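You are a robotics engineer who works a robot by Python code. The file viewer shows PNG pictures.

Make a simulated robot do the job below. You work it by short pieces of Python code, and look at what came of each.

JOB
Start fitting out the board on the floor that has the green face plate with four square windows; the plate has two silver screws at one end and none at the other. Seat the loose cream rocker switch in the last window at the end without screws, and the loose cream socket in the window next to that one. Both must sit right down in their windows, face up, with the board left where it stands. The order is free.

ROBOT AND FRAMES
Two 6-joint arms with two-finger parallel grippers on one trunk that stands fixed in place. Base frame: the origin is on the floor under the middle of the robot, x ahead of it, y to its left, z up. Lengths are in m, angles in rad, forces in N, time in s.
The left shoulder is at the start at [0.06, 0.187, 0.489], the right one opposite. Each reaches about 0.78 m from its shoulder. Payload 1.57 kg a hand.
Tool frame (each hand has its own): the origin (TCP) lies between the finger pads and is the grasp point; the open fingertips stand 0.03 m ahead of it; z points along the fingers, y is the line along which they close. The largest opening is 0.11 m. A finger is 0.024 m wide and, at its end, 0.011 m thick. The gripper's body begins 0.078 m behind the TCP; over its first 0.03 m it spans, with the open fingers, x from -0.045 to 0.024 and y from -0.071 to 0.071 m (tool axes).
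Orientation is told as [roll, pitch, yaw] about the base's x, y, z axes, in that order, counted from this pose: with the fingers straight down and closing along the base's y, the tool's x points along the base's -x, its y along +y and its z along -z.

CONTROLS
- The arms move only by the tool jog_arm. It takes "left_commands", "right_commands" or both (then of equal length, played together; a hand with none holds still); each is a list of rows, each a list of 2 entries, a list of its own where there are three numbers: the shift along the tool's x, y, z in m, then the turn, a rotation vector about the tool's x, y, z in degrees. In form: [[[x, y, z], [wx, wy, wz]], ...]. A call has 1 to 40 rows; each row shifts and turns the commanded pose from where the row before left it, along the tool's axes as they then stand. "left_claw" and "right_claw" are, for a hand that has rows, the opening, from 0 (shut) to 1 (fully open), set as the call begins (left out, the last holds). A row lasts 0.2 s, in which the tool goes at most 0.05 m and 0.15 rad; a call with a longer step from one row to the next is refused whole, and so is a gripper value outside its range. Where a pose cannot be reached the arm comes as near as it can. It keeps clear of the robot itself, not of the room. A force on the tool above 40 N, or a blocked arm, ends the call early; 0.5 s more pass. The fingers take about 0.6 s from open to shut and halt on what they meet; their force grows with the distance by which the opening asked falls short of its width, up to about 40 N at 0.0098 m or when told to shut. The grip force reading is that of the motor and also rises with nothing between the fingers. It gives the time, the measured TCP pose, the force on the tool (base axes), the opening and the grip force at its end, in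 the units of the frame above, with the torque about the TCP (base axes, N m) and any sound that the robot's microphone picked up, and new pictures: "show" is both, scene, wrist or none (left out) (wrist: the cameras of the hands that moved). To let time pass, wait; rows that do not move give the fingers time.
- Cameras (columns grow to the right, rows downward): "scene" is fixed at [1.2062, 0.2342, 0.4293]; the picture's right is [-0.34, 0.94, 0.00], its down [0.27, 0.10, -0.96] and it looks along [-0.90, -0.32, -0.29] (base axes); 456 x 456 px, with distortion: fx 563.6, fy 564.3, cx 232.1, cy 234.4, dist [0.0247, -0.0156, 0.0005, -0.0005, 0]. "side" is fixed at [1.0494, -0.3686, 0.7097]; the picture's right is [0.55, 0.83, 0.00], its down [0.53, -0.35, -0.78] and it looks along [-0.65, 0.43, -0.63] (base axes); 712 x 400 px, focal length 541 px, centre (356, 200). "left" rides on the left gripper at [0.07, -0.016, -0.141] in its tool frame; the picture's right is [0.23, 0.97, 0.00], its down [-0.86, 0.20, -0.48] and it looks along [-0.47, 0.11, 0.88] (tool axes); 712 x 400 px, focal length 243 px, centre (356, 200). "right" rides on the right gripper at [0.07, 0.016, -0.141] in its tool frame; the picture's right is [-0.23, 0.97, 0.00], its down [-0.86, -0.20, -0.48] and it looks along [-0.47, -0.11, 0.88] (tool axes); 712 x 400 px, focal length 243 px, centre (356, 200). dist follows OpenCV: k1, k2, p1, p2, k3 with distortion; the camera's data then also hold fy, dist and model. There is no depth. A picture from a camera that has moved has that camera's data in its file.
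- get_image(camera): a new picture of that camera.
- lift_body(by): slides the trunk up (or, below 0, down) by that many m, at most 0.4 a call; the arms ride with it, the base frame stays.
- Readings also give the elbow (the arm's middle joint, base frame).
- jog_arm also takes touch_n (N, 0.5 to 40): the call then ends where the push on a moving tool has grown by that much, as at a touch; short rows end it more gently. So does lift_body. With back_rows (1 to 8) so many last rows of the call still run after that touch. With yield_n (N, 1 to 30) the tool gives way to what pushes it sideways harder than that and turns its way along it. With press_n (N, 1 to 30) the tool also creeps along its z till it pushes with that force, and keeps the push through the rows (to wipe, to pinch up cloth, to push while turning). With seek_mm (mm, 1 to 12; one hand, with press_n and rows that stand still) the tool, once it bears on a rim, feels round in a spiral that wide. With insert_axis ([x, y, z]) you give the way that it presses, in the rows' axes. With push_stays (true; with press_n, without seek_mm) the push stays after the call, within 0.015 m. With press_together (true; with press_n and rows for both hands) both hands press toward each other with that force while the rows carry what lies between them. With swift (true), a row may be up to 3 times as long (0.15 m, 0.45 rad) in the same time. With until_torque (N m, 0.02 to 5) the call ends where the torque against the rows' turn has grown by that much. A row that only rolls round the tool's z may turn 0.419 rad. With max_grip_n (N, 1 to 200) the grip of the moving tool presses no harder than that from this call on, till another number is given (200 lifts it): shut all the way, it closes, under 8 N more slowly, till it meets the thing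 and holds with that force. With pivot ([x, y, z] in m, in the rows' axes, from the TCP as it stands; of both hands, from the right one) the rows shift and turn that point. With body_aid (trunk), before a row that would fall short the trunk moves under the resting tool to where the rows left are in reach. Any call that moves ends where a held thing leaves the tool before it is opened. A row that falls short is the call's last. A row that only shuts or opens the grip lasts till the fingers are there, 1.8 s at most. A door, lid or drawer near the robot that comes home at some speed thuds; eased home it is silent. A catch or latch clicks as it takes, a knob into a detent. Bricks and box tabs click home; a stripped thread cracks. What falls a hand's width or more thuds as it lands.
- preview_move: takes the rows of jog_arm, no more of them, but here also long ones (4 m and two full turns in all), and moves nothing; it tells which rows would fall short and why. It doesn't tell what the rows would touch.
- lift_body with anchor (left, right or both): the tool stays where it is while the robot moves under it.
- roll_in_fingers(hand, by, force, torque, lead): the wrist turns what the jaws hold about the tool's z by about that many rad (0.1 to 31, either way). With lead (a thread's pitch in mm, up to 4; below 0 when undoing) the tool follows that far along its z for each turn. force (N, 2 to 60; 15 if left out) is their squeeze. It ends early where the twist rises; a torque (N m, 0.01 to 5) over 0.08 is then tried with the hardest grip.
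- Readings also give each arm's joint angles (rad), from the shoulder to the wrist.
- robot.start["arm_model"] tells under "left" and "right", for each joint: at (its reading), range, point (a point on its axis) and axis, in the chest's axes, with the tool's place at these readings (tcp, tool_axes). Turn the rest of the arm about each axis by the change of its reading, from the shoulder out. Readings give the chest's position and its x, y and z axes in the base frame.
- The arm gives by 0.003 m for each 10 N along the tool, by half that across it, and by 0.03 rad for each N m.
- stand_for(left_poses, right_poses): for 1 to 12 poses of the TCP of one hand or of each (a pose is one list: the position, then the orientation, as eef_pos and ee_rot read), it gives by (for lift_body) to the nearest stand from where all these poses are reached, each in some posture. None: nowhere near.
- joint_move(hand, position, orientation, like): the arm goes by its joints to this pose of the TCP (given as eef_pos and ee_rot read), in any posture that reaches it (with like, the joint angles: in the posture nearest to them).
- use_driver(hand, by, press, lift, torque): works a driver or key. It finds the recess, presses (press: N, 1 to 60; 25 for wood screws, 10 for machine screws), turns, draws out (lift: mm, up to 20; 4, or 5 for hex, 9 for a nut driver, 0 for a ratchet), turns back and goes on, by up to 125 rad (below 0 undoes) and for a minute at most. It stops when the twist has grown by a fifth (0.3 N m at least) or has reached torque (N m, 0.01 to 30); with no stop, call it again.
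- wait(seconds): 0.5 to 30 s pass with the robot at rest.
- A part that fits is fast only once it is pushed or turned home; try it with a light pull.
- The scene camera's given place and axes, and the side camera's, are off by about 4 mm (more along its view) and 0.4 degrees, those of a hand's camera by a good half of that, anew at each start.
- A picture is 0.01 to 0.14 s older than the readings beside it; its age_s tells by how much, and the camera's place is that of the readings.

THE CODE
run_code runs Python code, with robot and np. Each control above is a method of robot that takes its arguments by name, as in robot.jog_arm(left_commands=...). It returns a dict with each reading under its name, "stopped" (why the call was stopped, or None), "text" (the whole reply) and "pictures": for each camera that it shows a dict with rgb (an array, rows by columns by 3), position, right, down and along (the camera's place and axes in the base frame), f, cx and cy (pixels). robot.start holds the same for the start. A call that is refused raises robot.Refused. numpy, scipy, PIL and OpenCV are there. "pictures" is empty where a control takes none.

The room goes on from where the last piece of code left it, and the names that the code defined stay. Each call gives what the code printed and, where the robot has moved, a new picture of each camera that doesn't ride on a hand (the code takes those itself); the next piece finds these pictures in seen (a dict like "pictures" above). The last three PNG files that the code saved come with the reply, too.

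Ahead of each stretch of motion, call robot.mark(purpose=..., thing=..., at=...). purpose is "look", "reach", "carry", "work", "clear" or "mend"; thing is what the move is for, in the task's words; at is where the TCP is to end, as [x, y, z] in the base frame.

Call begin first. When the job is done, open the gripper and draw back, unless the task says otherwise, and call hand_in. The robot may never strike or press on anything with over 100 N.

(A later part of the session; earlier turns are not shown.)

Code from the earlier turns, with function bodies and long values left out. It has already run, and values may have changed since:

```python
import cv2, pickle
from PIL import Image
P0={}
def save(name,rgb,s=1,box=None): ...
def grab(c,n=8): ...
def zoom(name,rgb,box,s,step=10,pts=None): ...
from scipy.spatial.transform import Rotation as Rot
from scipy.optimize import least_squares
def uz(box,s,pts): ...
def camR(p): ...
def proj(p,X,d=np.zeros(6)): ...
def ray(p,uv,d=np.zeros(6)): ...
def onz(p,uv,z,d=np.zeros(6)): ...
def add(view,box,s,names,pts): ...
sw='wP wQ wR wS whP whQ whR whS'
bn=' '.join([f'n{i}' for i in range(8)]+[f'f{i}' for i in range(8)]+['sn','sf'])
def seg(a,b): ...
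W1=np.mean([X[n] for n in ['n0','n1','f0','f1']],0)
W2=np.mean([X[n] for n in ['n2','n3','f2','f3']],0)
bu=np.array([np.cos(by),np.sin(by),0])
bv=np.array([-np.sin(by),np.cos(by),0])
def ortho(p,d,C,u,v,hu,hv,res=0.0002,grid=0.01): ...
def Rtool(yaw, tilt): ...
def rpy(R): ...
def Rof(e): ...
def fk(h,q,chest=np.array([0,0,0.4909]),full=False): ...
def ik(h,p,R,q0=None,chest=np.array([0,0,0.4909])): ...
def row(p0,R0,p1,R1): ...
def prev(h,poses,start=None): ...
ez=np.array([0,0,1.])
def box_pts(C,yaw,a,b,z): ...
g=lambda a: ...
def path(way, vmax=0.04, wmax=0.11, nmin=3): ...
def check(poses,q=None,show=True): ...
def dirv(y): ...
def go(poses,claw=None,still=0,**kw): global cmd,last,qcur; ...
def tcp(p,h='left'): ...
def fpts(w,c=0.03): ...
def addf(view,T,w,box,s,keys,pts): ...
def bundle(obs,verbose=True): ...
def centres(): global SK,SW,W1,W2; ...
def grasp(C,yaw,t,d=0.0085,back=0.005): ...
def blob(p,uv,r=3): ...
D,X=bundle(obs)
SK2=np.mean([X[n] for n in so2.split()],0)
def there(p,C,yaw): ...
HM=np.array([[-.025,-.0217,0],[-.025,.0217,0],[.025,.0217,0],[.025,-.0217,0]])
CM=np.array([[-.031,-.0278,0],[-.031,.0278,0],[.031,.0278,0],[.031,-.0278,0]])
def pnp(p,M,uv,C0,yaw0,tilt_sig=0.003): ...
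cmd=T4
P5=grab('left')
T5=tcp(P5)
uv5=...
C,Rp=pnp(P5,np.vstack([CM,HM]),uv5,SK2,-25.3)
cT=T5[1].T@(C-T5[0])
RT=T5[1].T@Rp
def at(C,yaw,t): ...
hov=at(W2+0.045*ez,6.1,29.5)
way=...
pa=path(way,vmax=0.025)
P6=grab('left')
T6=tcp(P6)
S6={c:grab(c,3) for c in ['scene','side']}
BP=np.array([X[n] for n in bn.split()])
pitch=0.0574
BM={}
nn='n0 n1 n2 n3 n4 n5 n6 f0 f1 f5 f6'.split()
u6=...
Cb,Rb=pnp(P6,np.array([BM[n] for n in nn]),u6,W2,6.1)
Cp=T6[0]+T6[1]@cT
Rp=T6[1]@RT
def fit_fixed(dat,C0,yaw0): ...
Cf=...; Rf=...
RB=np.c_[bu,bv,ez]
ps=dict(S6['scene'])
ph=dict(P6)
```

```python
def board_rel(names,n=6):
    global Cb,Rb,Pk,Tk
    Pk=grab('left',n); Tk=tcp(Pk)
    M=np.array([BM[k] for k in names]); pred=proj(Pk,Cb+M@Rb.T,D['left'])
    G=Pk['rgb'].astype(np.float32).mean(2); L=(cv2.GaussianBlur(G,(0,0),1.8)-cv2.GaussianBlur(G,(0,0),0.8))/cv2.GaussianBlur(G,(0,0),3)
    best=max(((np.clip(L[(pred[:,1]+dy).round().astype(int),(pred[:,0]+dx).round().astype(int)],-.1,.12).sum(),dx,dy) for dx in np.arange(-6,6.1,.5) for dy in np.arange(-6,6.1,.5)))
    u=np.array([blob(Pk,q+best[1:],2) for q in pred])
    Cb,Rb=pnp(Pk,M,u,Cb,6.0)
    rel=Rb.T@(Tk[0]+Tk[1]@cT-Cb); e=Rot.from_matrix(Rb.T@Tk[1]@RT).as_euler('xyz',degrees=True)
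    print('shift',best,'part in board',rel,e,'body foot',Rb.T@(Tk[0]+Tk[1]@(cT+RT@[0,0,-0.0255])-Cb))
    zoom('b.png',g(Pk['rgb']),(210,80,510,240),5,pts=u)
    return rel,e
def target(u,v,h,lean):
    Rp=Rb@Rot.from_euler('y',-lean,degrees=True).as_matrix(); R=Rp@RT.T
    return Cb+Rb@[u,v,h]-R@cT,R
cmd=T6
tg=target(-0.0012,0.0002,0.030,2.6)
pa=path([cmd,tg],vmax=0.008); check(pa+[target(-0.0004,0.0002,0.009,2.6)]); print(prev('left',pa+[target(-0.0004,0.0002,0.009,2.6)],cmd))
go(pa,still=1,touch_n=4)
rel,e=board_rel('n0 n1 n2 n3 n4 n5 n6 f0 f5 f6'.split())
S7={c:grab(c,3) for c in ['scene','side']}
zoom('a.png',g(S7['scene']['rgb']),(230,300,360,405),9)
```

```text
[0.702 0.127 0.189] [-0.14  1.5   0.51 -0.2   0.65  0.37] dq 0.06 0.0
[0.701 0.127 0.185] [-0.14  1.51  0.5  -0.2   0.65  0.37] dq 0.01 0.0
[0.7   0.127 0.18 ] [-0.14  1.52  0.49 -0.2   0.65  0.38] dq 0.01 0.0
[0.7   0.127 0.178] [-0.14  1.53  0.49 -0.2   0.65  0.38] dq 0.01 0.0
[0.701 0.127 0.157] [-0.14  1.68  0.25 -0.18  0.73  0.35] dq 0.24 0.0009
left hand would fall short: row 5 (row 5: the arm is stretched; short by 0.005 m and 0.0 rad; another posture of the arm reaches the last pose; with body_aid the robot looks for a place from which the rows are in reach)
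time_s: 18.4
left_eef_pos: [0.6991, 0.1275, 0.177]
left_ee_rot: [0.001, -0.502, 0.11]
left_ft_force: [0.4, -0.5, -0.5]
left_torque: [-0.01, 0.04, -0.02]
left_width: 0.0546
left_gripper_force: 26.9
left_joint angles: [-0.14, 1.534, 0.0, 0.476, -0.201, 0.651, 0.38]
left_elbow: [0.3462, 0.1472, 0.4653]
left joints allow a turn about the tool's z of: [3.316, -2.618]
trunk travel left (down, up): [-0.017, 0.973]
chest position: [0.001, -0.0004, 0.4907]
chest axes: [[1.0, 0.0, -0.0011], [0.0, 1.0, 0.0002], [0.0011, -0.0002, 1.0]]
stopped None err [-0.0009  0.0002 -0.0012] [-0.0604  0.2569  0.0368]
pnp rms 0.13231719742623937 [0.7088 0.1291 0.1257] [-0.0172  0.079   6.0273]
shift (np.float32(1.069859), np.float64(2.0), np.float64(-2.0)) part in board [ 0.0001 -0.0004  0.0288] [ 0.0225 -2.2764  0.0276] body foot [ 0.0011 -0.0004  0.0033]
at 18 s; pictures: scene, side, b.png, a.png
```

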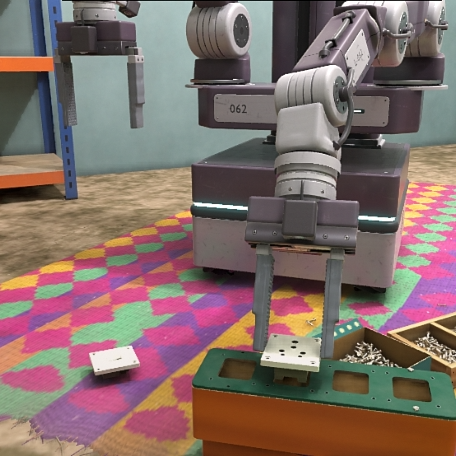

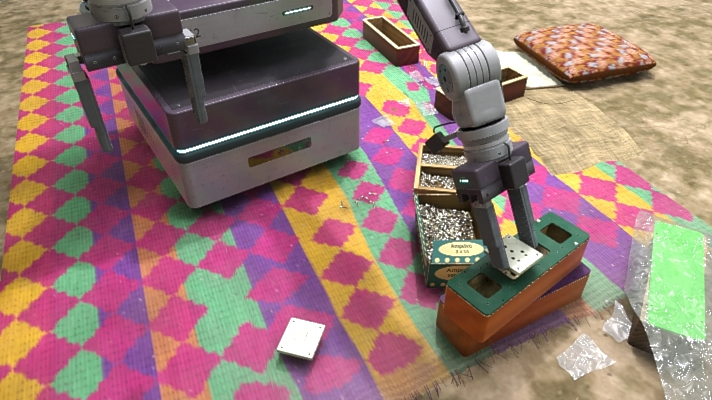

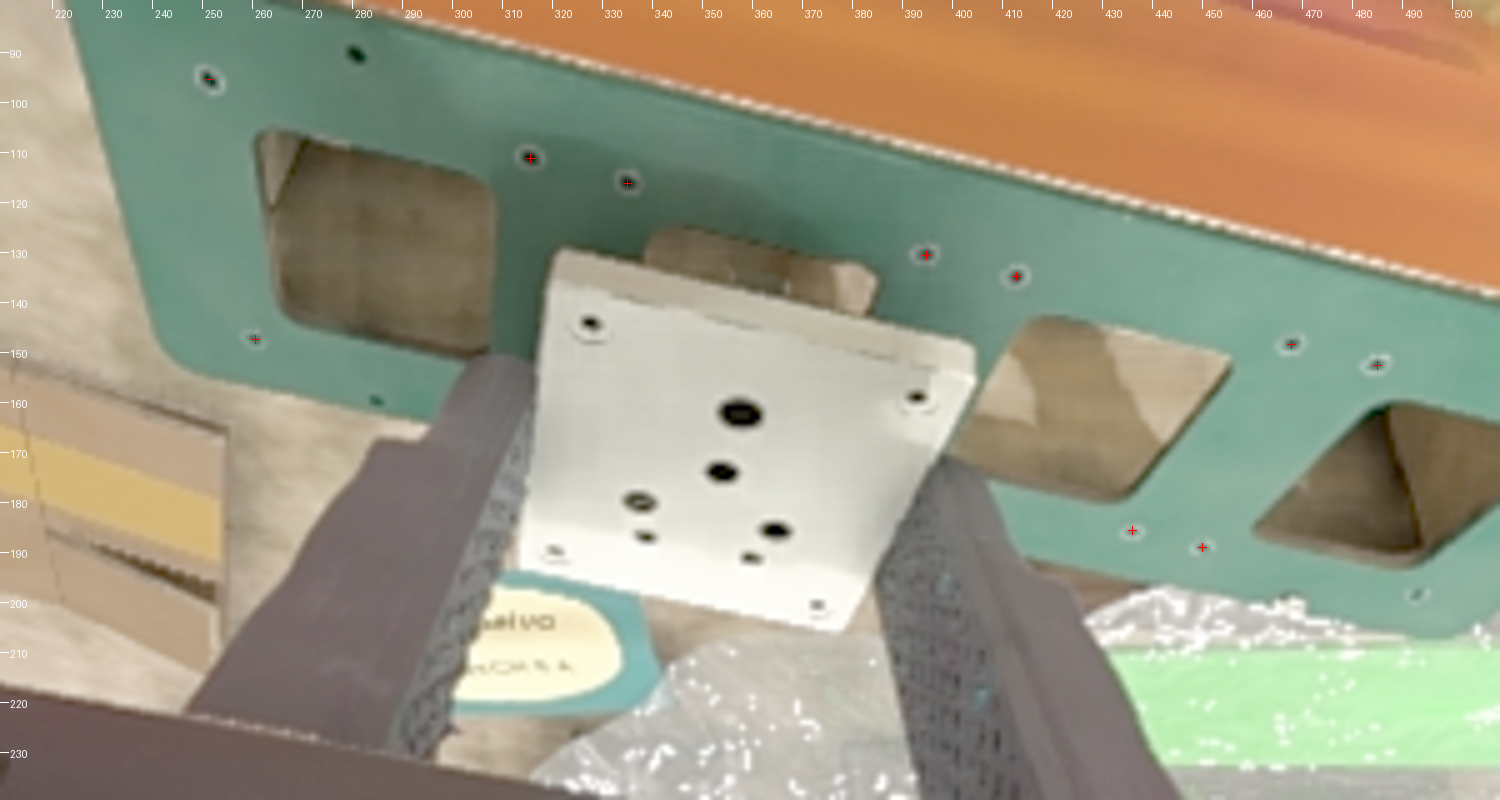

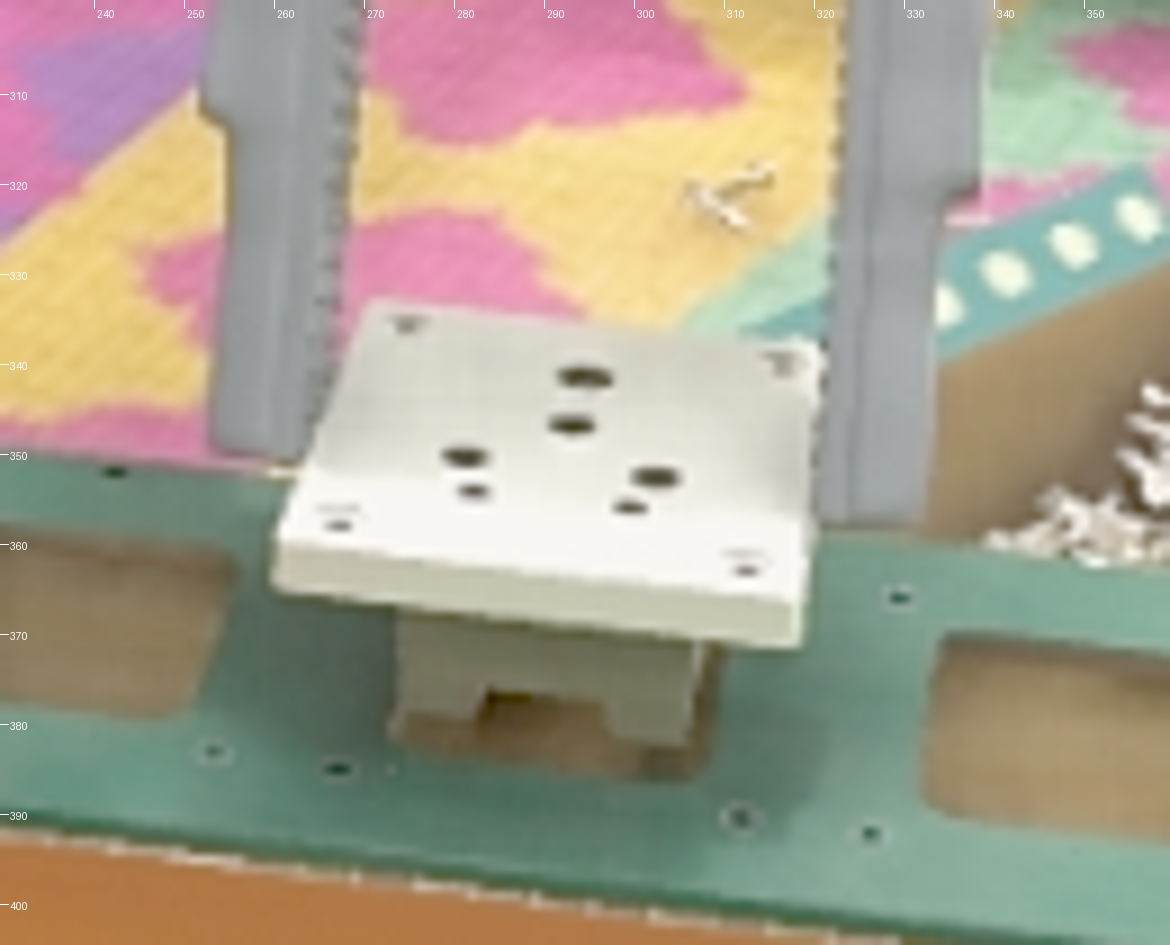

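```python
cmd=Tk
hs=[0.0275,0.0255,0.023,0.020,0.017,0.014,0.012,0.0105,0.0095]
ls=np.interp(hs,[0.0095,0.0288],[3.5,2.3])
pa=[target(-h*np.sin(np.radians(l)),0.0002,h,l) for h,l in zip(hs,ls)]
check(pa); t=prev('left',pa,cmd); print(t)
if t.startswith('every'):
    robot.mark(purpose='carry',thing='loose cream socket',at=[float(v) for v in pa[-1][0]])
    go(pa,still=1,touch_n=4)
    rel,e=board_rel('n0 n1 n4 n5 n6 f0 f5 f6'.split())
    S7={c:grab(c,3) for c in ['scene','side']}
    zoom('a.png',g(S7['scene']['rgb']),(230,300,360,405),9)
    zoom('c.png',g(S7['side']['rgb']),(460,200,580,305),9)
```

```text
[0.698 0.128 0.175] [-0.14  1.52  0.52 -0.21  0.62  0.39] dq 0.05 0.0
[0.698 0.128 0.173] [-0.14  1.52  0.52 -0.21  0.62  0.39] dq 0.01 0.0
[0.698 0.128 0.17 ] [-0.14  1.53  0.52 -0.22  0.61  0.4 ] dq 0.01 0.0
[0.698 0.128 0.167] [-0.14  1.53  0.52 -0.22  0.6   0.4 ] dq 0.01 0.0
[0.698 0.128 0.164] [-0.14  1.54  0.52 -0.22  0.59  0.41] dq 0.01 0.0
[0.698 0.128 0.161] [-0.14  1.55  0.52 -0.23  0.58  0.41] dq 0.01 0.0
[0.698 0.128 0.159] [-0.14  1.55  0.52 -0.23  0.58  0.41] dq 0.01 0.0
[0.698 0.128 0.158] [-0.14  1.56  0.51 -0.23  0.57  0.41] dq 0.0 0.0
[0.698 0.128 0.157] [-0.14  1.56  0.51 -0.23  0.57  0.42] dq 0.0 0.0
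every row is in reach
time_s: 20.6
left_eef_pos: [0.6986, 0.1273, 0.1594]
left_ee_rot: [-0.003, -0.527, 0.115]
left_ft_force: [0.0, -0.5, -1.0]
left_torque: [0.0, -0.02, -0.01]
left_width: 0.0546
left_gripper_force: 27.1
left_joint angles: [-0.14, 1.546, 0.0, 0.534, -0.23, 0.557, 0.417]
left_elbow: [0.3446, 0.1478, 0.4603]
left joints allow a turn about the tool's z of: [3.316, -2.618]
trunk travel left (down, up): [-0.017, 0.973]
chest position: [0.001, -0.0004, 0.4907]
chest axes: [[1.0, 0.0, -0.001], [0.0, 1.0, 0.0002], [0.001, -0.0002, 1.0]]
stopped None err [ 0.0008 -0.0008  0.0026] [-0.2139 -0.1976  0.1414]
pnp rms 0.10144244568422477 [0.7098 0.1271 0.1267] [ 0.0662 -0.0355  5.9618]
shift (np.float32(0.85540915), np.float64(-3.0), np.float64(1.5)) part in board [-0.0003  0.      0.0116] [-0.3851 -3.6213  0.0239] body foot [ 0.0013 -0.0002 -0.0139]
at 21 s; pictures: scene, side, b.png, a.png, c.png
```

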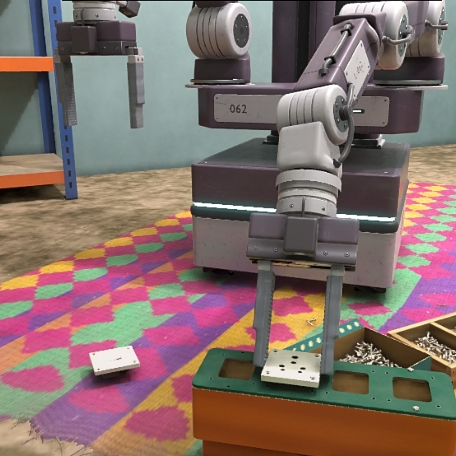

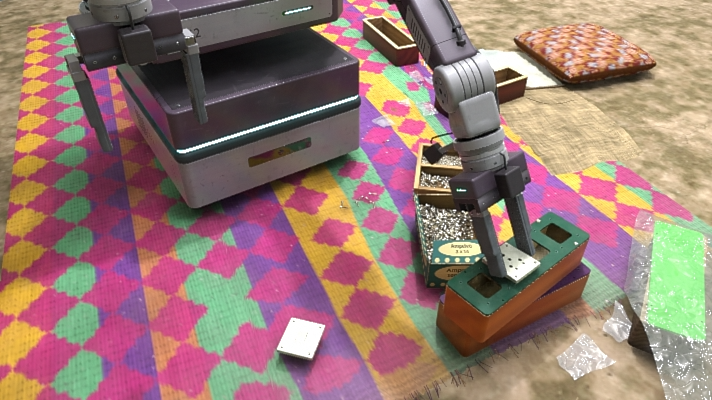

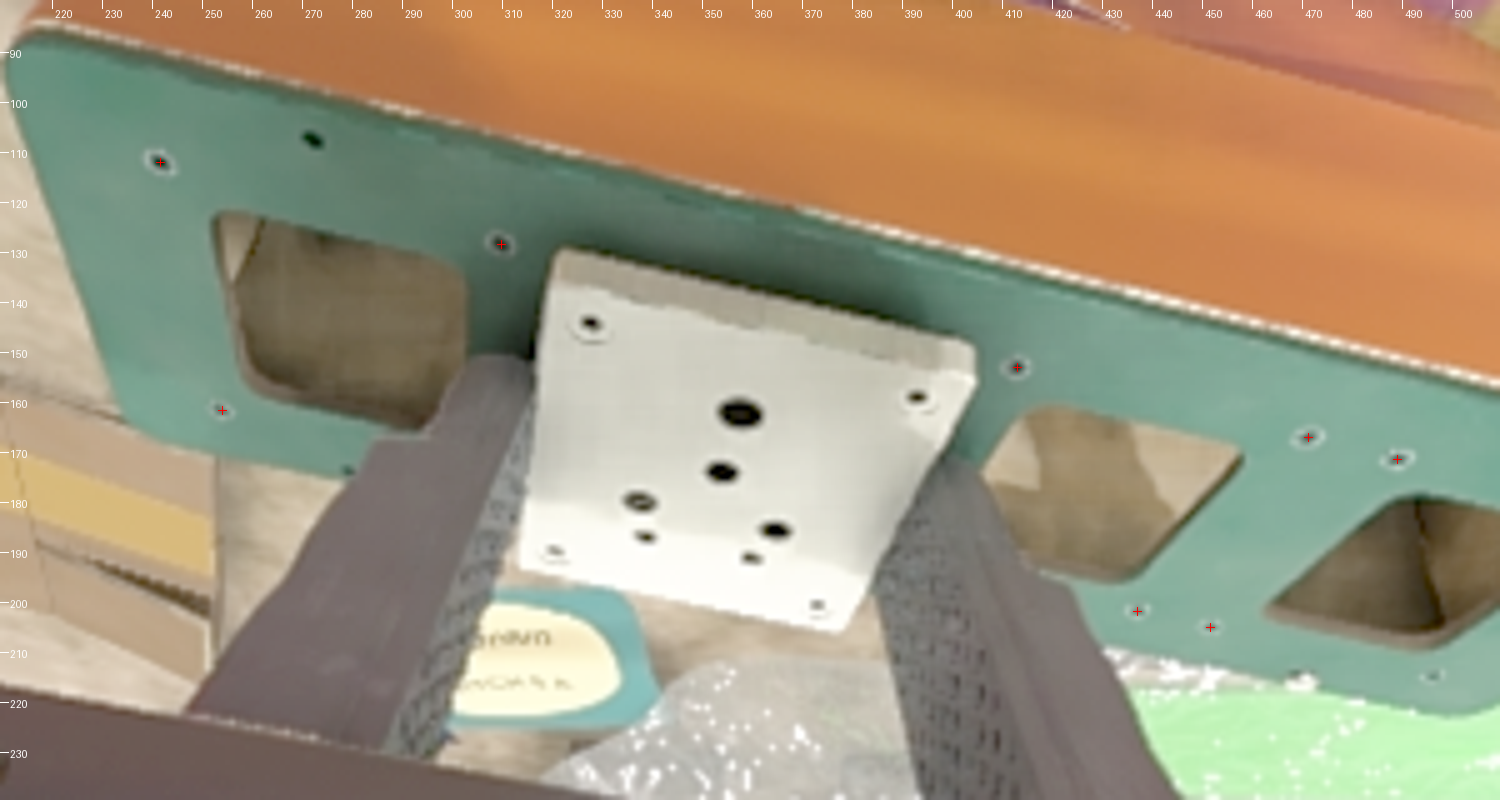

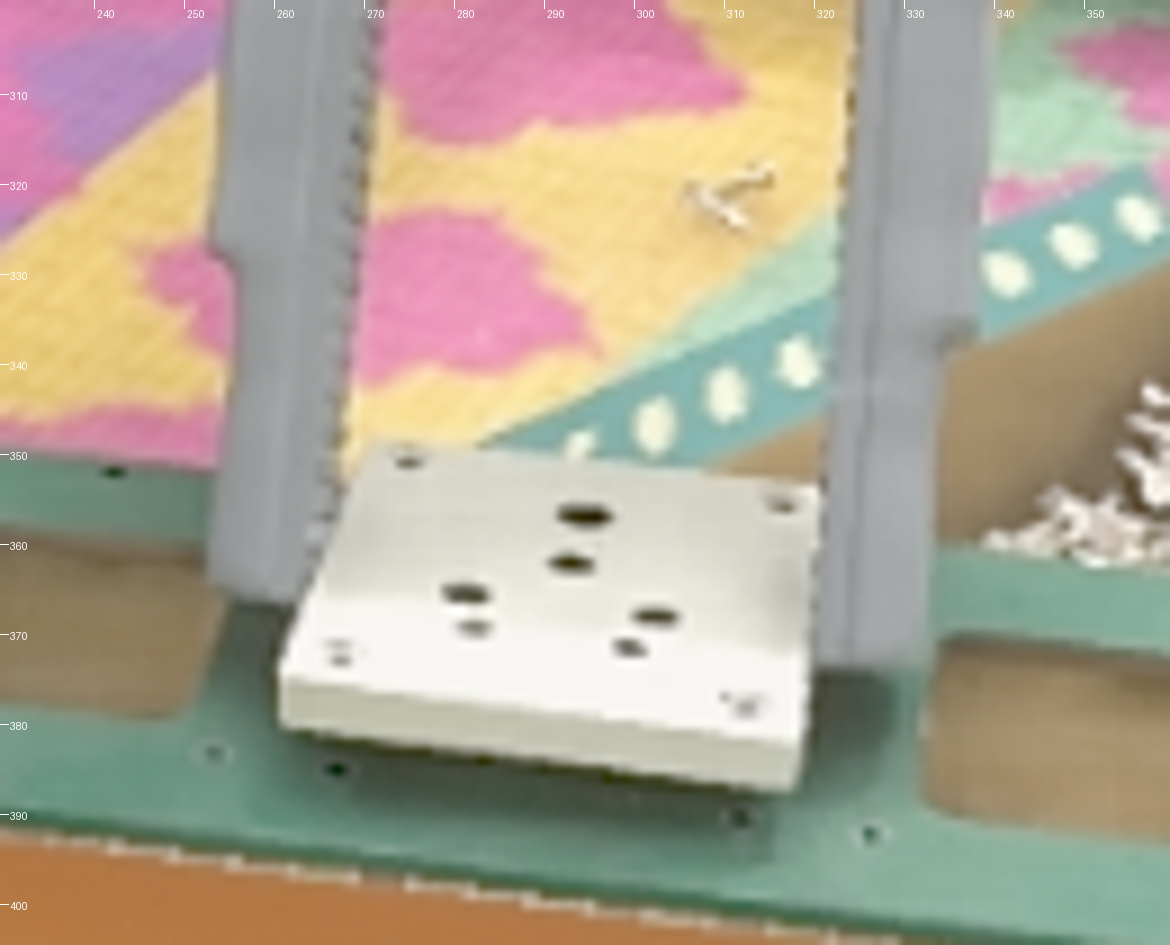

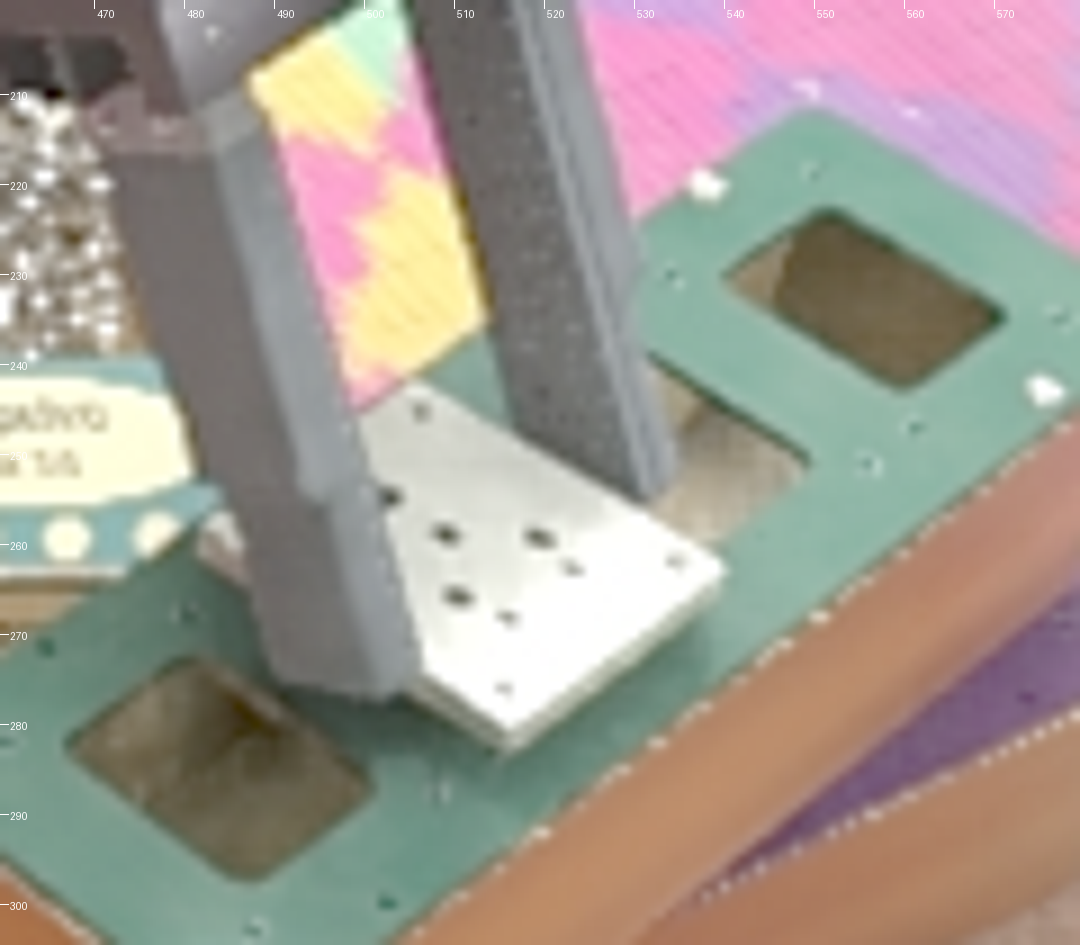

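```python
cmd=Tk; p0,R0=Tk
go([(p0-h*ez+0.0002*bv,R0) for h in [0.001,0.0018,0.0024,0.003]],still=1,touch_n=3)
rel,e=board_rel('n0 n1 n4 n5 n6 f0 f5 f6'.split())
if rel[2]<0.0105:
    robot.mark(purpose='clear',thing='loose cream socket',at=[float(v) for v in Tk[0]])
    go([],claw=0.066,still=3)
    P8=grab('left'); zoom('b.png',g(P8['rgb']),(210,80,510,240),5)
S7={c:grab(c,3) for c in ['scene','side']}
zoom('a.png',g(S7['scene']['rgb']),(230,300,360,405),9,pts=proj(S7['scene'],np.vstack([box_pts(W2,6.1,0.062,0.0556,z) for z in (0,0.005)]),D['scene']))
zoom('c.png',g(S7['side']['rgb']),(460,200,580,305),9,pts=proj(S7['side'],np.vstack([box_pts(W2,6.1,0.062,0.0556,z) for z in (0,0.005)]),D['side']))
```

```text
time_s: 21.9
left_eef_pos: [0.6989, 0.127, 0.1582]
left_ee_rot: [-0.003, -0.527, 0.114]
left_ft_force: [0.7, 0.4, -0.5]
left_torque: [-0.03, 0.05, -0.03]
left_width: 0.0546
left_gripper_force: 27.5
left_joint angles: [-0.14, 1.557, 0.0, 0.52, -0.227, 0.564, 0.414]
left_elbow: [0.3436, 0.1478, 0.4596]
left joints allow a turn about the tool's z of: [3.316, -2.618]
trunk travel left (down, up): [-0.017, 0.973]
chest position: [0.001, -0.0004, 0.4907]
chest axes: [[1.0, 0.0, -0.001], [0.0, 1.0, 0.0002], [0.001, -0.0002, 1.0]]
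stopped in row 4 (left hand): the force on the tool changed by as much as was asked; the commanded pose now lies on the row's line, as far along as the tool got
stopped stopped in row 4 (left hand): the force on the tool changed by as much as was asked; the commanded pose now lies on the row's line, as far along as the tool got err [-0.      0.0008  0.0014] [0.0603 0.0689 0.1496]
pnp rms 0.14153562105239895 [0.7096 0.1283 0.1269] [-0.0609  0.0896  5.9884]
shift (np.float32(0.862852), np.float64(1.5), np.float64(0.5)) part in board [-0.0001  0.0001  0.0101] [-0.2721 -3.667   0.0168] body foot [ 0.0015  0.     -0.0153]
time_s: 22.9
left_eef_pos: [0.6978, 0.1269, 0.1576]
left_ee_rot: [-0.001, -0.527, 0.114]
left_ft_force: [0.0, -0.1, 1.9]
left_mean force: [0.34, -0.12, 0.79]
left_torque: [0.03, 0.01, 0.0]
left_width: 0.0667
left_gripper_force: 0.1
left_joint angles: [-0.138, 1.555, 0.0, 0.524, -0.229, 0.562, 0.414]
left_elbow: [0.342, 0.1487, 0.4606]
left joints allow a turn about the tool's z of: [3.316, -2.618]
trunk travel left (down, up): [-0.017, 0.973]
chest position: [0.0009, -0.0004, 0.4907]
chest axes: [[1.0, 0.0, -0.0008], [0.0, 1.0, 0.0002], [0.0008, -0.0002, 1.0]]
stopped None err [-0.0011 -0.0001 -0.0006] [0.0984 0.0113 0.0576]
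at 23 s; pictures: scene, side, b.png, a.png, c.png
```

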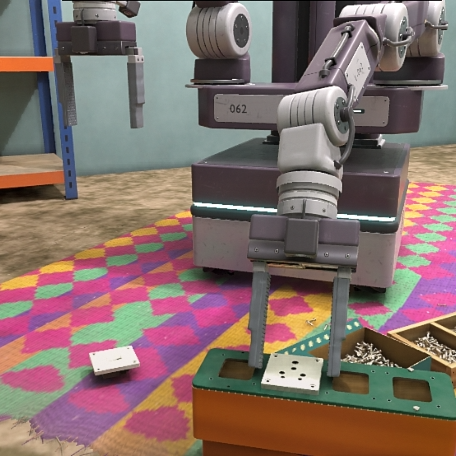

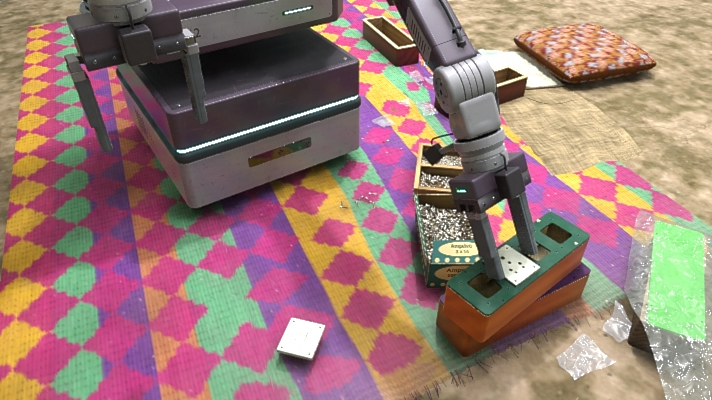

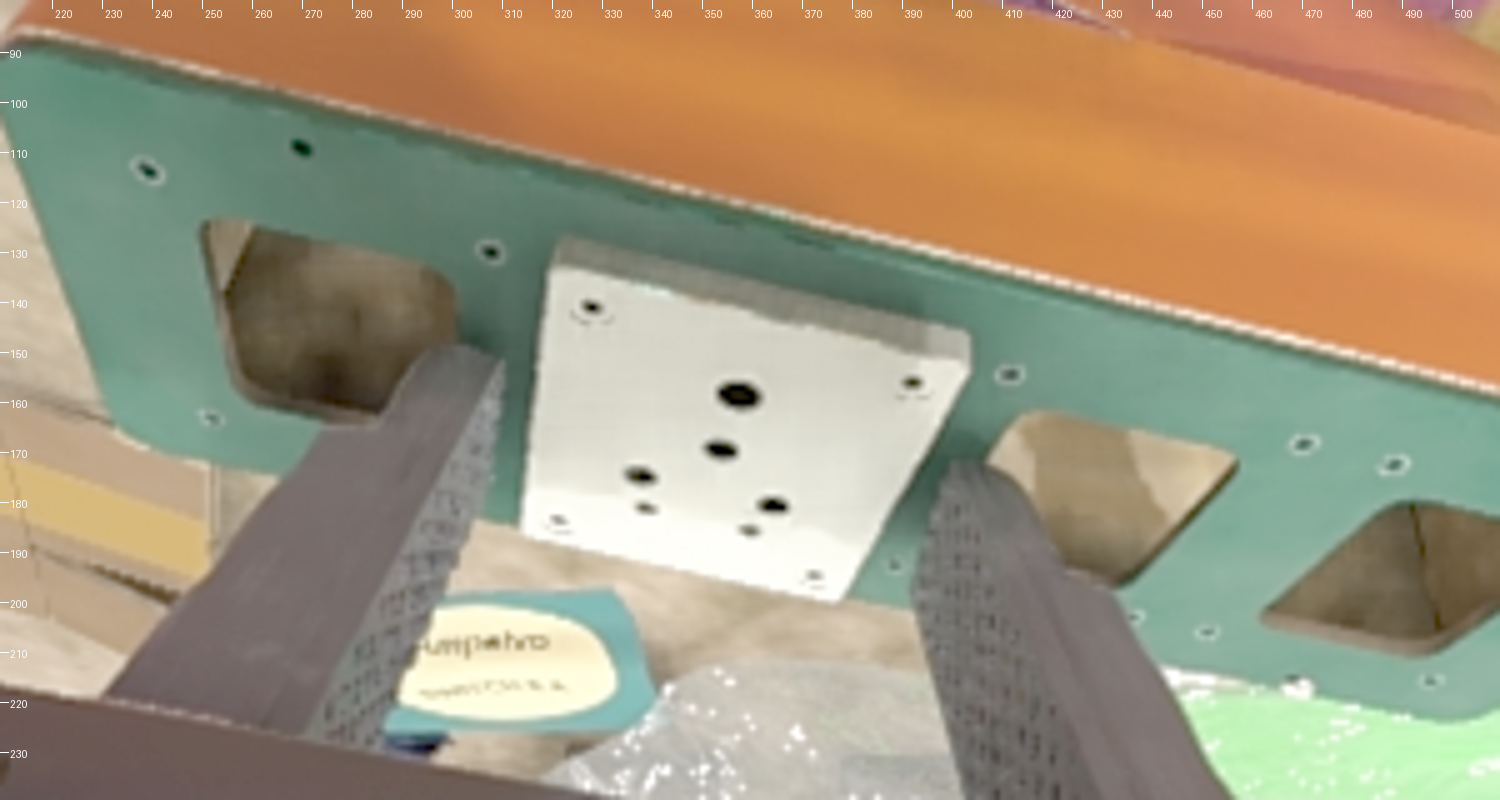

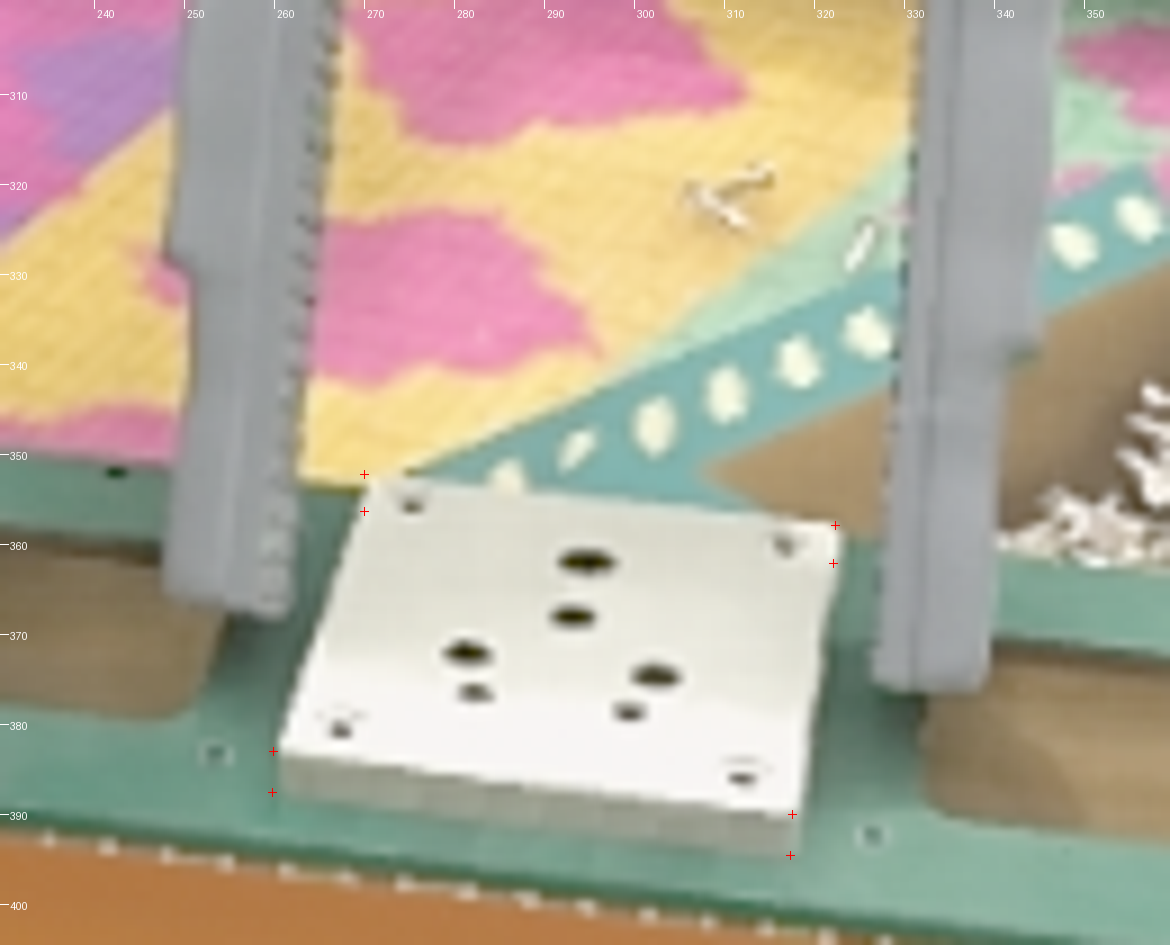

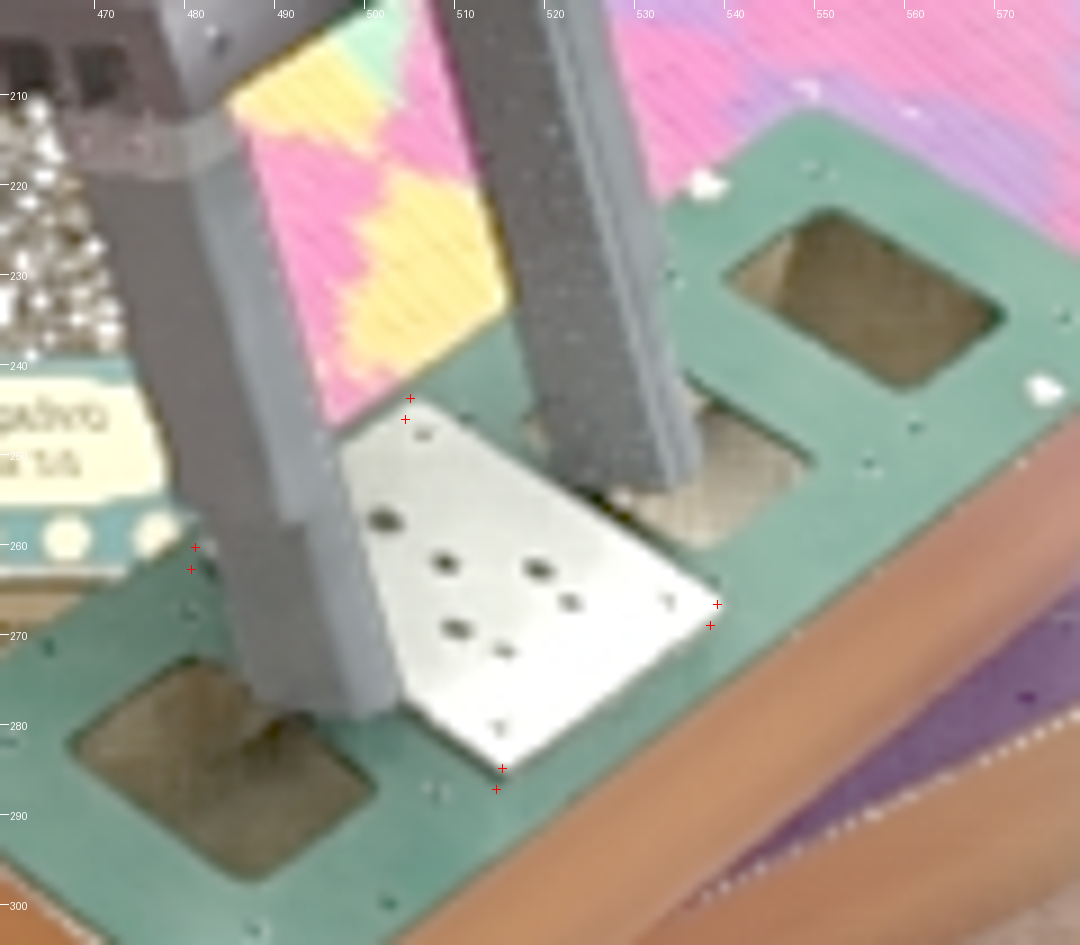

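```python
Cf,Rf=fit_fixed([('scene',np.vstack([HM,CM]),uz((230,300),9,[(412,504),(785,545),(741,777),(341,729),(370,477),(843,525),(799,815),(277,751)])),('side',np.vstack([HM[1:],CM[1:]]),uz((460,200),9,[(423,434),(668,600),(500,727),(412,398),(722,603),(503,770)]))],W2,6)
print('socket in board',RB.T@(Cf-W2),Rot.from_matrix(RB.T@Rf).as_euler('xyz',degrees=True))
cmd=tcp(P8)
SWc=np.array([0.5833,-0.160,0.0275]); TS=38.5
gp,gR=grasp(SWc,-49.2,TS,d=0.008,back=0.002)
p0,R0=cmd
way=[cmd,(p0+0.03*ez-0.008*bu,R0),(np.array([0.655,0.02,0.20]),Rtool(-14,31)),(np.array([0.595,-0.11,0.15]),Rtool(-40,36)),(gp+0.03*ez,gR)]
pa=path(way,vmax=0.028)
check(pa+[(gp,gR)]);print(len(pa),prev('left',pa+[(gp,gR)],cmd))
a,Ra=grasp(W1+0.013*ez+0.002*bu,6.1,TS,d=0.008,back=0.002); print(ik('left',a,Ra),prev('left',[(a,Ra)],cmd))
zoom('a.png',S7['side']['rgb'],(260,300,340,375),8,pts=proj(S7['side'],np.array([X[n] for n in sw.split()]),D['side']))
```

```text
rms 0.16528090735099388
socket in board [0.0003 0.0005 0.0051] [ 0.2404 -0.0702 -0.2653]
[0.698 0.128 0.167] [-0.14  1.51  0.58 -0.23  0.55  0.42] dq 0.05 0.0
[0.694 0.128 0.185] [-0.14  1.41  0.72 -0.26  0.51  0.44] dq 0.14 0.0
[0.681 0.108 0.195] [-0.17  1.32  0.89 -0.26  0.42  0.43] dq 0.17 0.0
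[0.673 0.082 0.197] [-0.2   1.29  0.96 -0.22  0.38  0.35] dq 0.08 0.0
[0.666 0.055 0.199] [-0.24  1.27  1.   -0.16  0.35  0.25] dq 0.1 0.0
[0.658 0.029 0.2  ] [-0.27  1.25  1.02 -0.09  0.33  0.13] dq 0.12 0.0
[0.648 0.003 0.199] [-0.3   1.24  1.06 -0.    0.29  0.  ] dq 0.13 0.0
[ 0.637 -0.022  0.194] [-0.34  1.24  1.1   0.11  0.25 -0.15] dq 0.15 0.0
[ 0.626 -0.046  0.186] [-0.37  1.25  1.12  0.27  0.21 -0.35] dq 0.2 0.0
[ 0.615 -0.069  0.176] [-0.4   1.27  1.13  0.51  0.17 -0.63] dq 0.28 0.0
[ 0.604 -0.091  0.163] [-0.43  1.31  1.12  0.81  0.16 -0.97] dq 0.34 0.0
[ 0.594 -0.112  0.148] [-0.45  1.36  1.09  1.08  0.17 -1.28] dq 0.31 0.0
[ 0.586 -0.129  0.128] [-0.47  1.44  1.02  1.23  0.19 -1.46] dq 0.18 0.0
[ 0.581 -0.142  0.104] [-0.48  1.53  0.92  1.27  0.21 -1.53] dq 0.1 0.0
[ 0.578 -0.149  0.087] [-0.49  1.6   0.83  1.24  0.23 -1.52] dq 0.09 0.0
[ 0.576 -0.152  0.079] [-0.49  1.64  0.77  1.21  0.24 -1.49] dq 0.05 0.0
[ 0.576 -0.152  0.049] [-0.49  1.81  0.52  0.93  0.28 -1.21] dq 0.28 0.0
16 every row is in reach
(array([-0.2649,  1.5431,  0.    ,  0.617 , -0.6021,  0.4103,  0.858 ]), np.float64(5.951815159561997e-13)) every row is in reach
at 23 s; pictures: scene, side, a.png
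```

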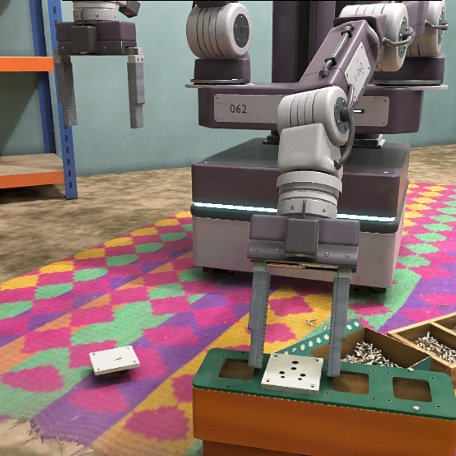

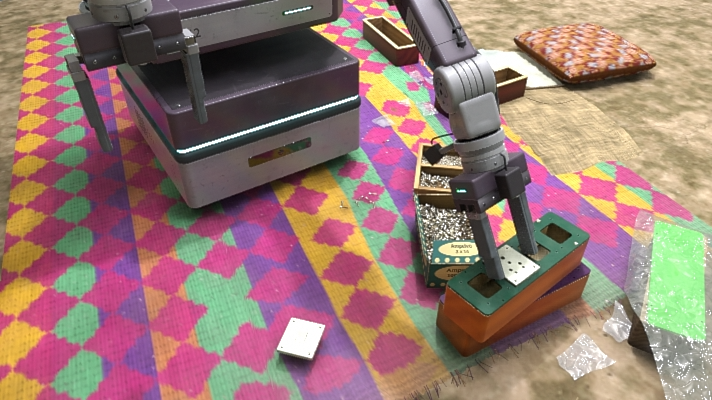

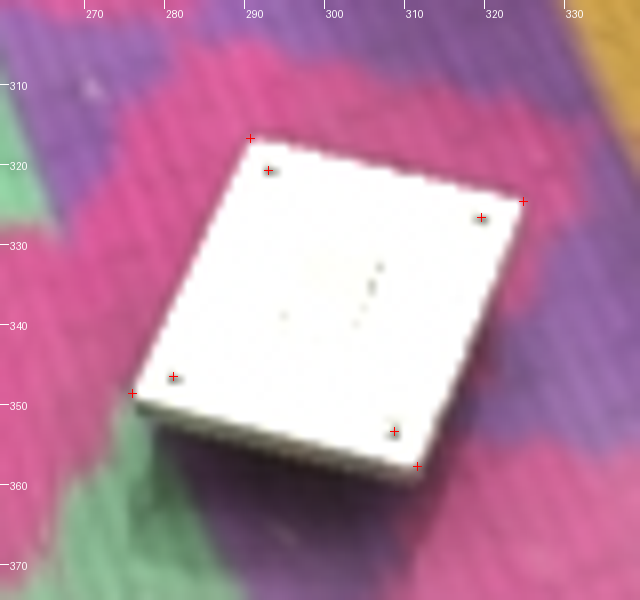

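```python
upp=(p0+0.025*ez-0.004*bu,R0)
robot.mark(purpose='clear',thing='loose cream socket',at=[float(v) for v in upp[0]])
go([(p0+0.010*ez-0.001*bu,R0),upp])
way=[cmd,(np.array([0.66,0.02,0.195]),Rtool(-15,30)),(np.array([0.598,-0.11,0.145]),Rtool(-41,33)),(gp+0.025*ez,gR)]
pa=path(way,vmax=0.028); check(pa)
t=prev('left',pa,cmd); print(t)
if t.startswith('every'):
    robot.mark(purpose='reach',thing='loose cream rocker switch',at=[float(v) for v in gp])
    go(pa,claw=0.078,still=1)
P9=grab('left'); T9=tcp(P9); print(T9[0]-cmd[0],np.degrees(rpy(T9[1])))
Rs=Rot.from_euler('z',-49.2,degrees=True).as_matrix()
uv=proj(P9,SWc+np.vstack([CM,HM])@Rs.T,D['left'])
zoom('b.png',P9['rgb'],(275,85,435,205),8,pts=uv)
```

```text
time_s: 23.9
left_eef_pos: [0.6951, 0.1272, 0.1842]
left_ee_rot: [-0.003, -0.527, 0.114]
left_ft_force: [0.2, 0.1, 0.0]
left_torque: [0.02, -0.01, 0.01]
left_width: 0.0667
left_gripper_force: 0.1
left_joint angles: [-0.141, 1.422, 0.0, 0.707, -0.25, 0.513, 0.442]
left_elbow: [0.345, 0.148, 0.5001]
left joints allow a turn about the tool's z of: [3.316, -2.443]
trunk travel left (down, up): [-0.017, 0.973]
chest position: [0.001, -0.0004, 0.4907]
chest axes: [[1.0, 0.0, -0.0009], [0.0, 1.0, 0.0002], [0.0009, -0.0002, 1.0]]
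stopped None err [-0.0007 -0.0005  0.0015] [ 0.0223 -0.0482  0.0659]
[0.693 0.119 0.185] [-0.15  1.41  0.72 -0.24  0.51  0.41] dq 0.03 0.0
[0.688 0.102 0.189] [-0.17  1.38  0.78 -0.21  0.48  0.36] dq 0.06 0.0
[0.68  0.076 0.193] [-0.2   1.34  0.85 -0.16  0.44  0.26] dq 0.09 0.0
[0.671 0.05  0.194] [-0.24  1.31  0.9  -0.1   0.41  0.16] dq 0.1 0.0
[0.662 0.025 0.195] [-0.27  1.3   0.94 -0.03  0.38  0.05] dq 0.11 0.0
[ 0.652 -0.     0.193] [-0.3   1.29  0.97  0.05  0.36 -0.07] dq 0.12 0.0
[ 0.641 -0.025  0.188] [-0.33  1.29  0.99  0.13  0.33 -0.2 ] dq 0.13 0.0
[ 0.629 -0.048  0.18 ] [-0.37  1.3   1.01  0.23  0.31 -0.34] dq 0.14 0.0
[ 0.618 -0.071  0.17 ] [-0.4   1.32  1.01  0.35  0.28 -0.49] dq 0.16 0.0
[ 0.607 -0.093  0.157] [-0.42  1.36  1.    0.48  0.27 -0.66] dq 0.17 0.0
[ 0.596 -0.113  0.142] [-0.45  1.41  0.97  0.63  0.26 -0.84] dq 0.18 0.0
[ 0.588 -0.129  0.122] [-0.47  1.47  0.92  0.82  0.24 -1.06] dq 0.22 0.0
[ 0.582 -0.142  0.099] [-0.48  1.56  0.85  1.03  0.23 -1.29] dq 0.23 0.0
[ 0.578 -0.149  0.082] [-0.49  1.63  0.78  1.14  0.24 -1.41] dq 0.12 0.0
[ 0.576 -0.152  0.074] [-0.49  1.67  0.74  1.18  0.24 -1.46] dq 0.04 0.0
every row is in reach
time_s: 27.4
left_eef_pos: [0.574, -0.1522, 0.0756]
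left_ee_rot: [-0.004, -0.67, -0.857]
left_ft_force: [0.2, 1.1, -0.3]
left_torque: [-0.01, -0.01, -0.01]
left_width: 0.0785
left_gripper_force: 0.0
left_joint angles: [-0.492, 1.646, 0.0, 0.785, 1.271, 0.239, -1.553]
left_elbow: [0.3067, 0.0545, 0.4325]
left joints allow a turn about the tool's z of: [1.396, -4.538]
trunk travel left (down, up): [-0.017, 0.973]
chest position: [0.0009, -0.0005, 0.4907]
chest axes: [[1.0, 0.0, -0.0008], [0.0, 1.0, 0.0005], [0.0008, -0.0005, 1.0]]
stopped None err [-0.0021 -0.0005  0.0018] [-0.0328  0.2089 -0.045 ]
[-0.0026  0.0007  0.0019] [ -0.371 -38.502 -48.998]
at 27 s; pictures: scene, side, b.png
```

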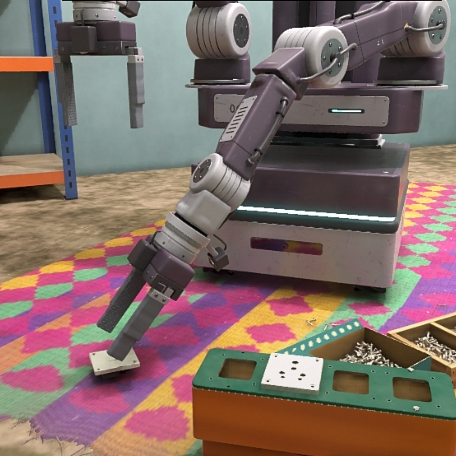

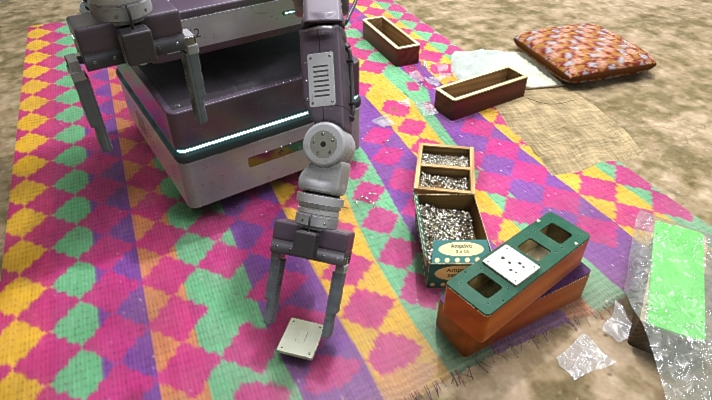

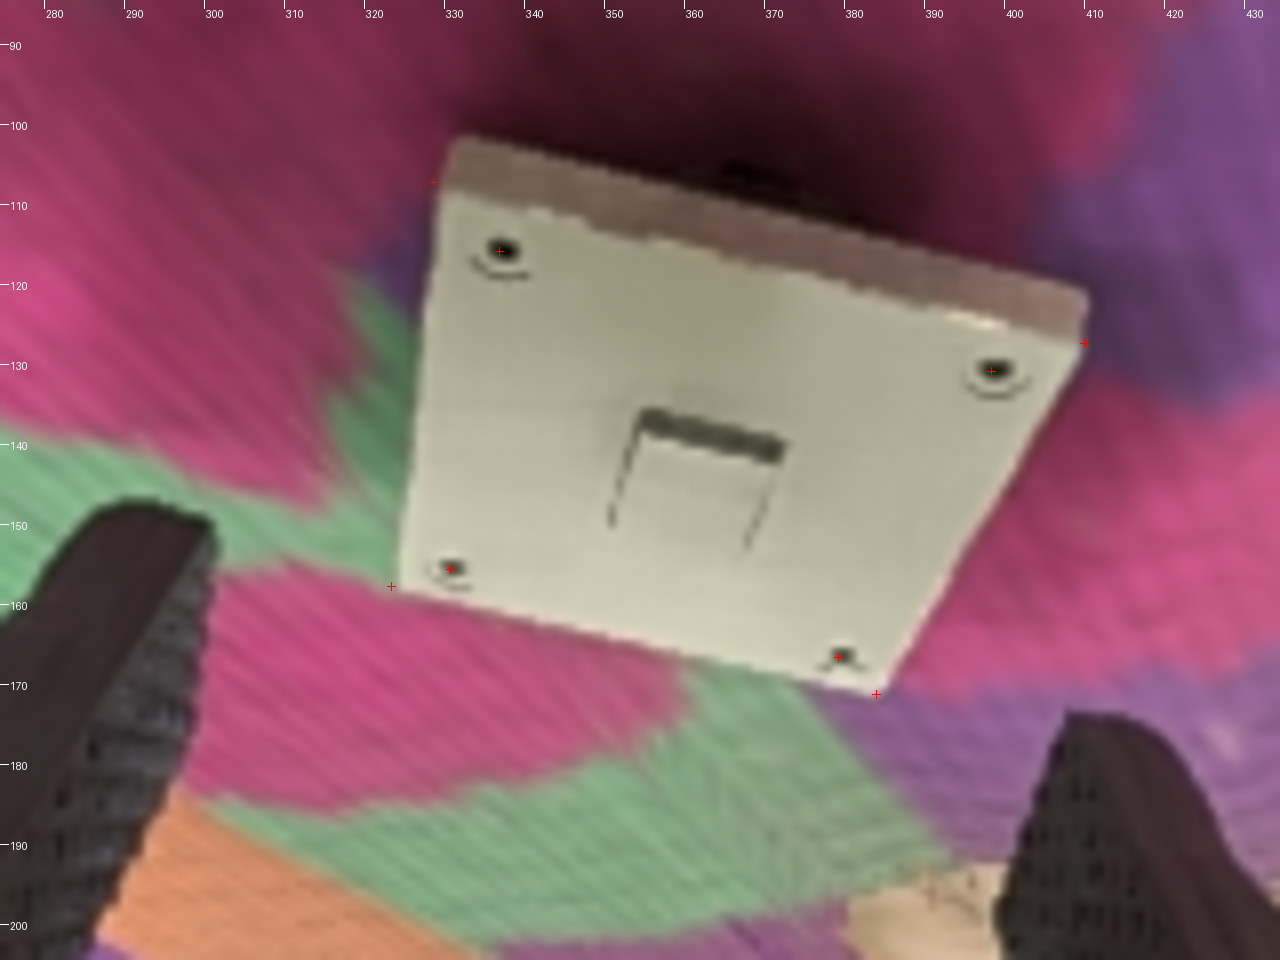

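```python
uv9=np.array(uz((275,85),8,[(441,185),(1087,345),(882,697),(395,588)])+[blob(P9,q,2) for q in uz((275,85),8,[(503,250),(995,369),(842,656),(453,568)])])
C,Rp=pnp(P9,np.vstack([CM,HM]),uv9,SWc,-49.2)
yw=Rot.from_matrix(Rp).as_euler('xyz',degrees=True)[2]
gp,gR=grasp(C,yw,TS,d=0.008,back=0.002)
cmd=T9
n=6; pa=[(T9[0]+(gp-T9[0])*(i+1)/n,gR) for i in range(n)]
robot.mark(purpose='reach',thing='loose cream rocker switch',at=[float(v) for v in gp])
go(pa,still=1,touch_n=5)
P10=grab('left'); T10=tcp(P10); print(T10[0]-cmd[0],np.degrees(rpy(T10[1])))
uv=proj(P10,C+np.vstack([CM,HM])@Rp.T,D['left'])
zoom('b.png',P10['rgb'],(275,115,435,225),8,pts=uv)
S7={c:grab(c,3) for c in ['scene','side']}
zoom('a.png',g(S7['scene']['rgb']),(70,315,160,395),10)
```

```text
pnp rms 0.18188420643701106 [ 0.5837 -0.1599  0.0273] [  0.029   -0.0412 -49.1351]
time_s: 29.3
left_eef_pos: [0.5762, -0.1529, 0.0484]
left_ee_rot: [0.003, -0.674, -0.864]
left_ft_force: [0.2, 0.7, 0.3]
left_torque: [-0.01, -0.01, -0.02]
left_width: 0.0785
left_gripper_force: 0.2
left_joint angles: [-0.496, 1.834, 0.0, 0.48, 0.887, 0.288, -1.159]
left_elbow: [0.2943, 0.0634, 0.3826]
left joints allow a turn about the tool's z of: [1.92, -4.189]
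trunk travel left (down, up): [-0.017, 0.973]
chest position: [0.0009, -0.0005, 0.4907]
chest axes: [[1.0, 0.0, -0.0008], [0.0, 1.0, 0.0005], [0.0008, -0.0005, 1.0]]
stopped None err [-0.0004 -0.0013 -0.0002] [-0.0014 -0.1784 -0.2613]
[ 0.0011 -0.0016 -0.0009] [  0.2764 -38.7491 -49.4724]
at 29 s; pictures: scene, side, b.png, a.png
```

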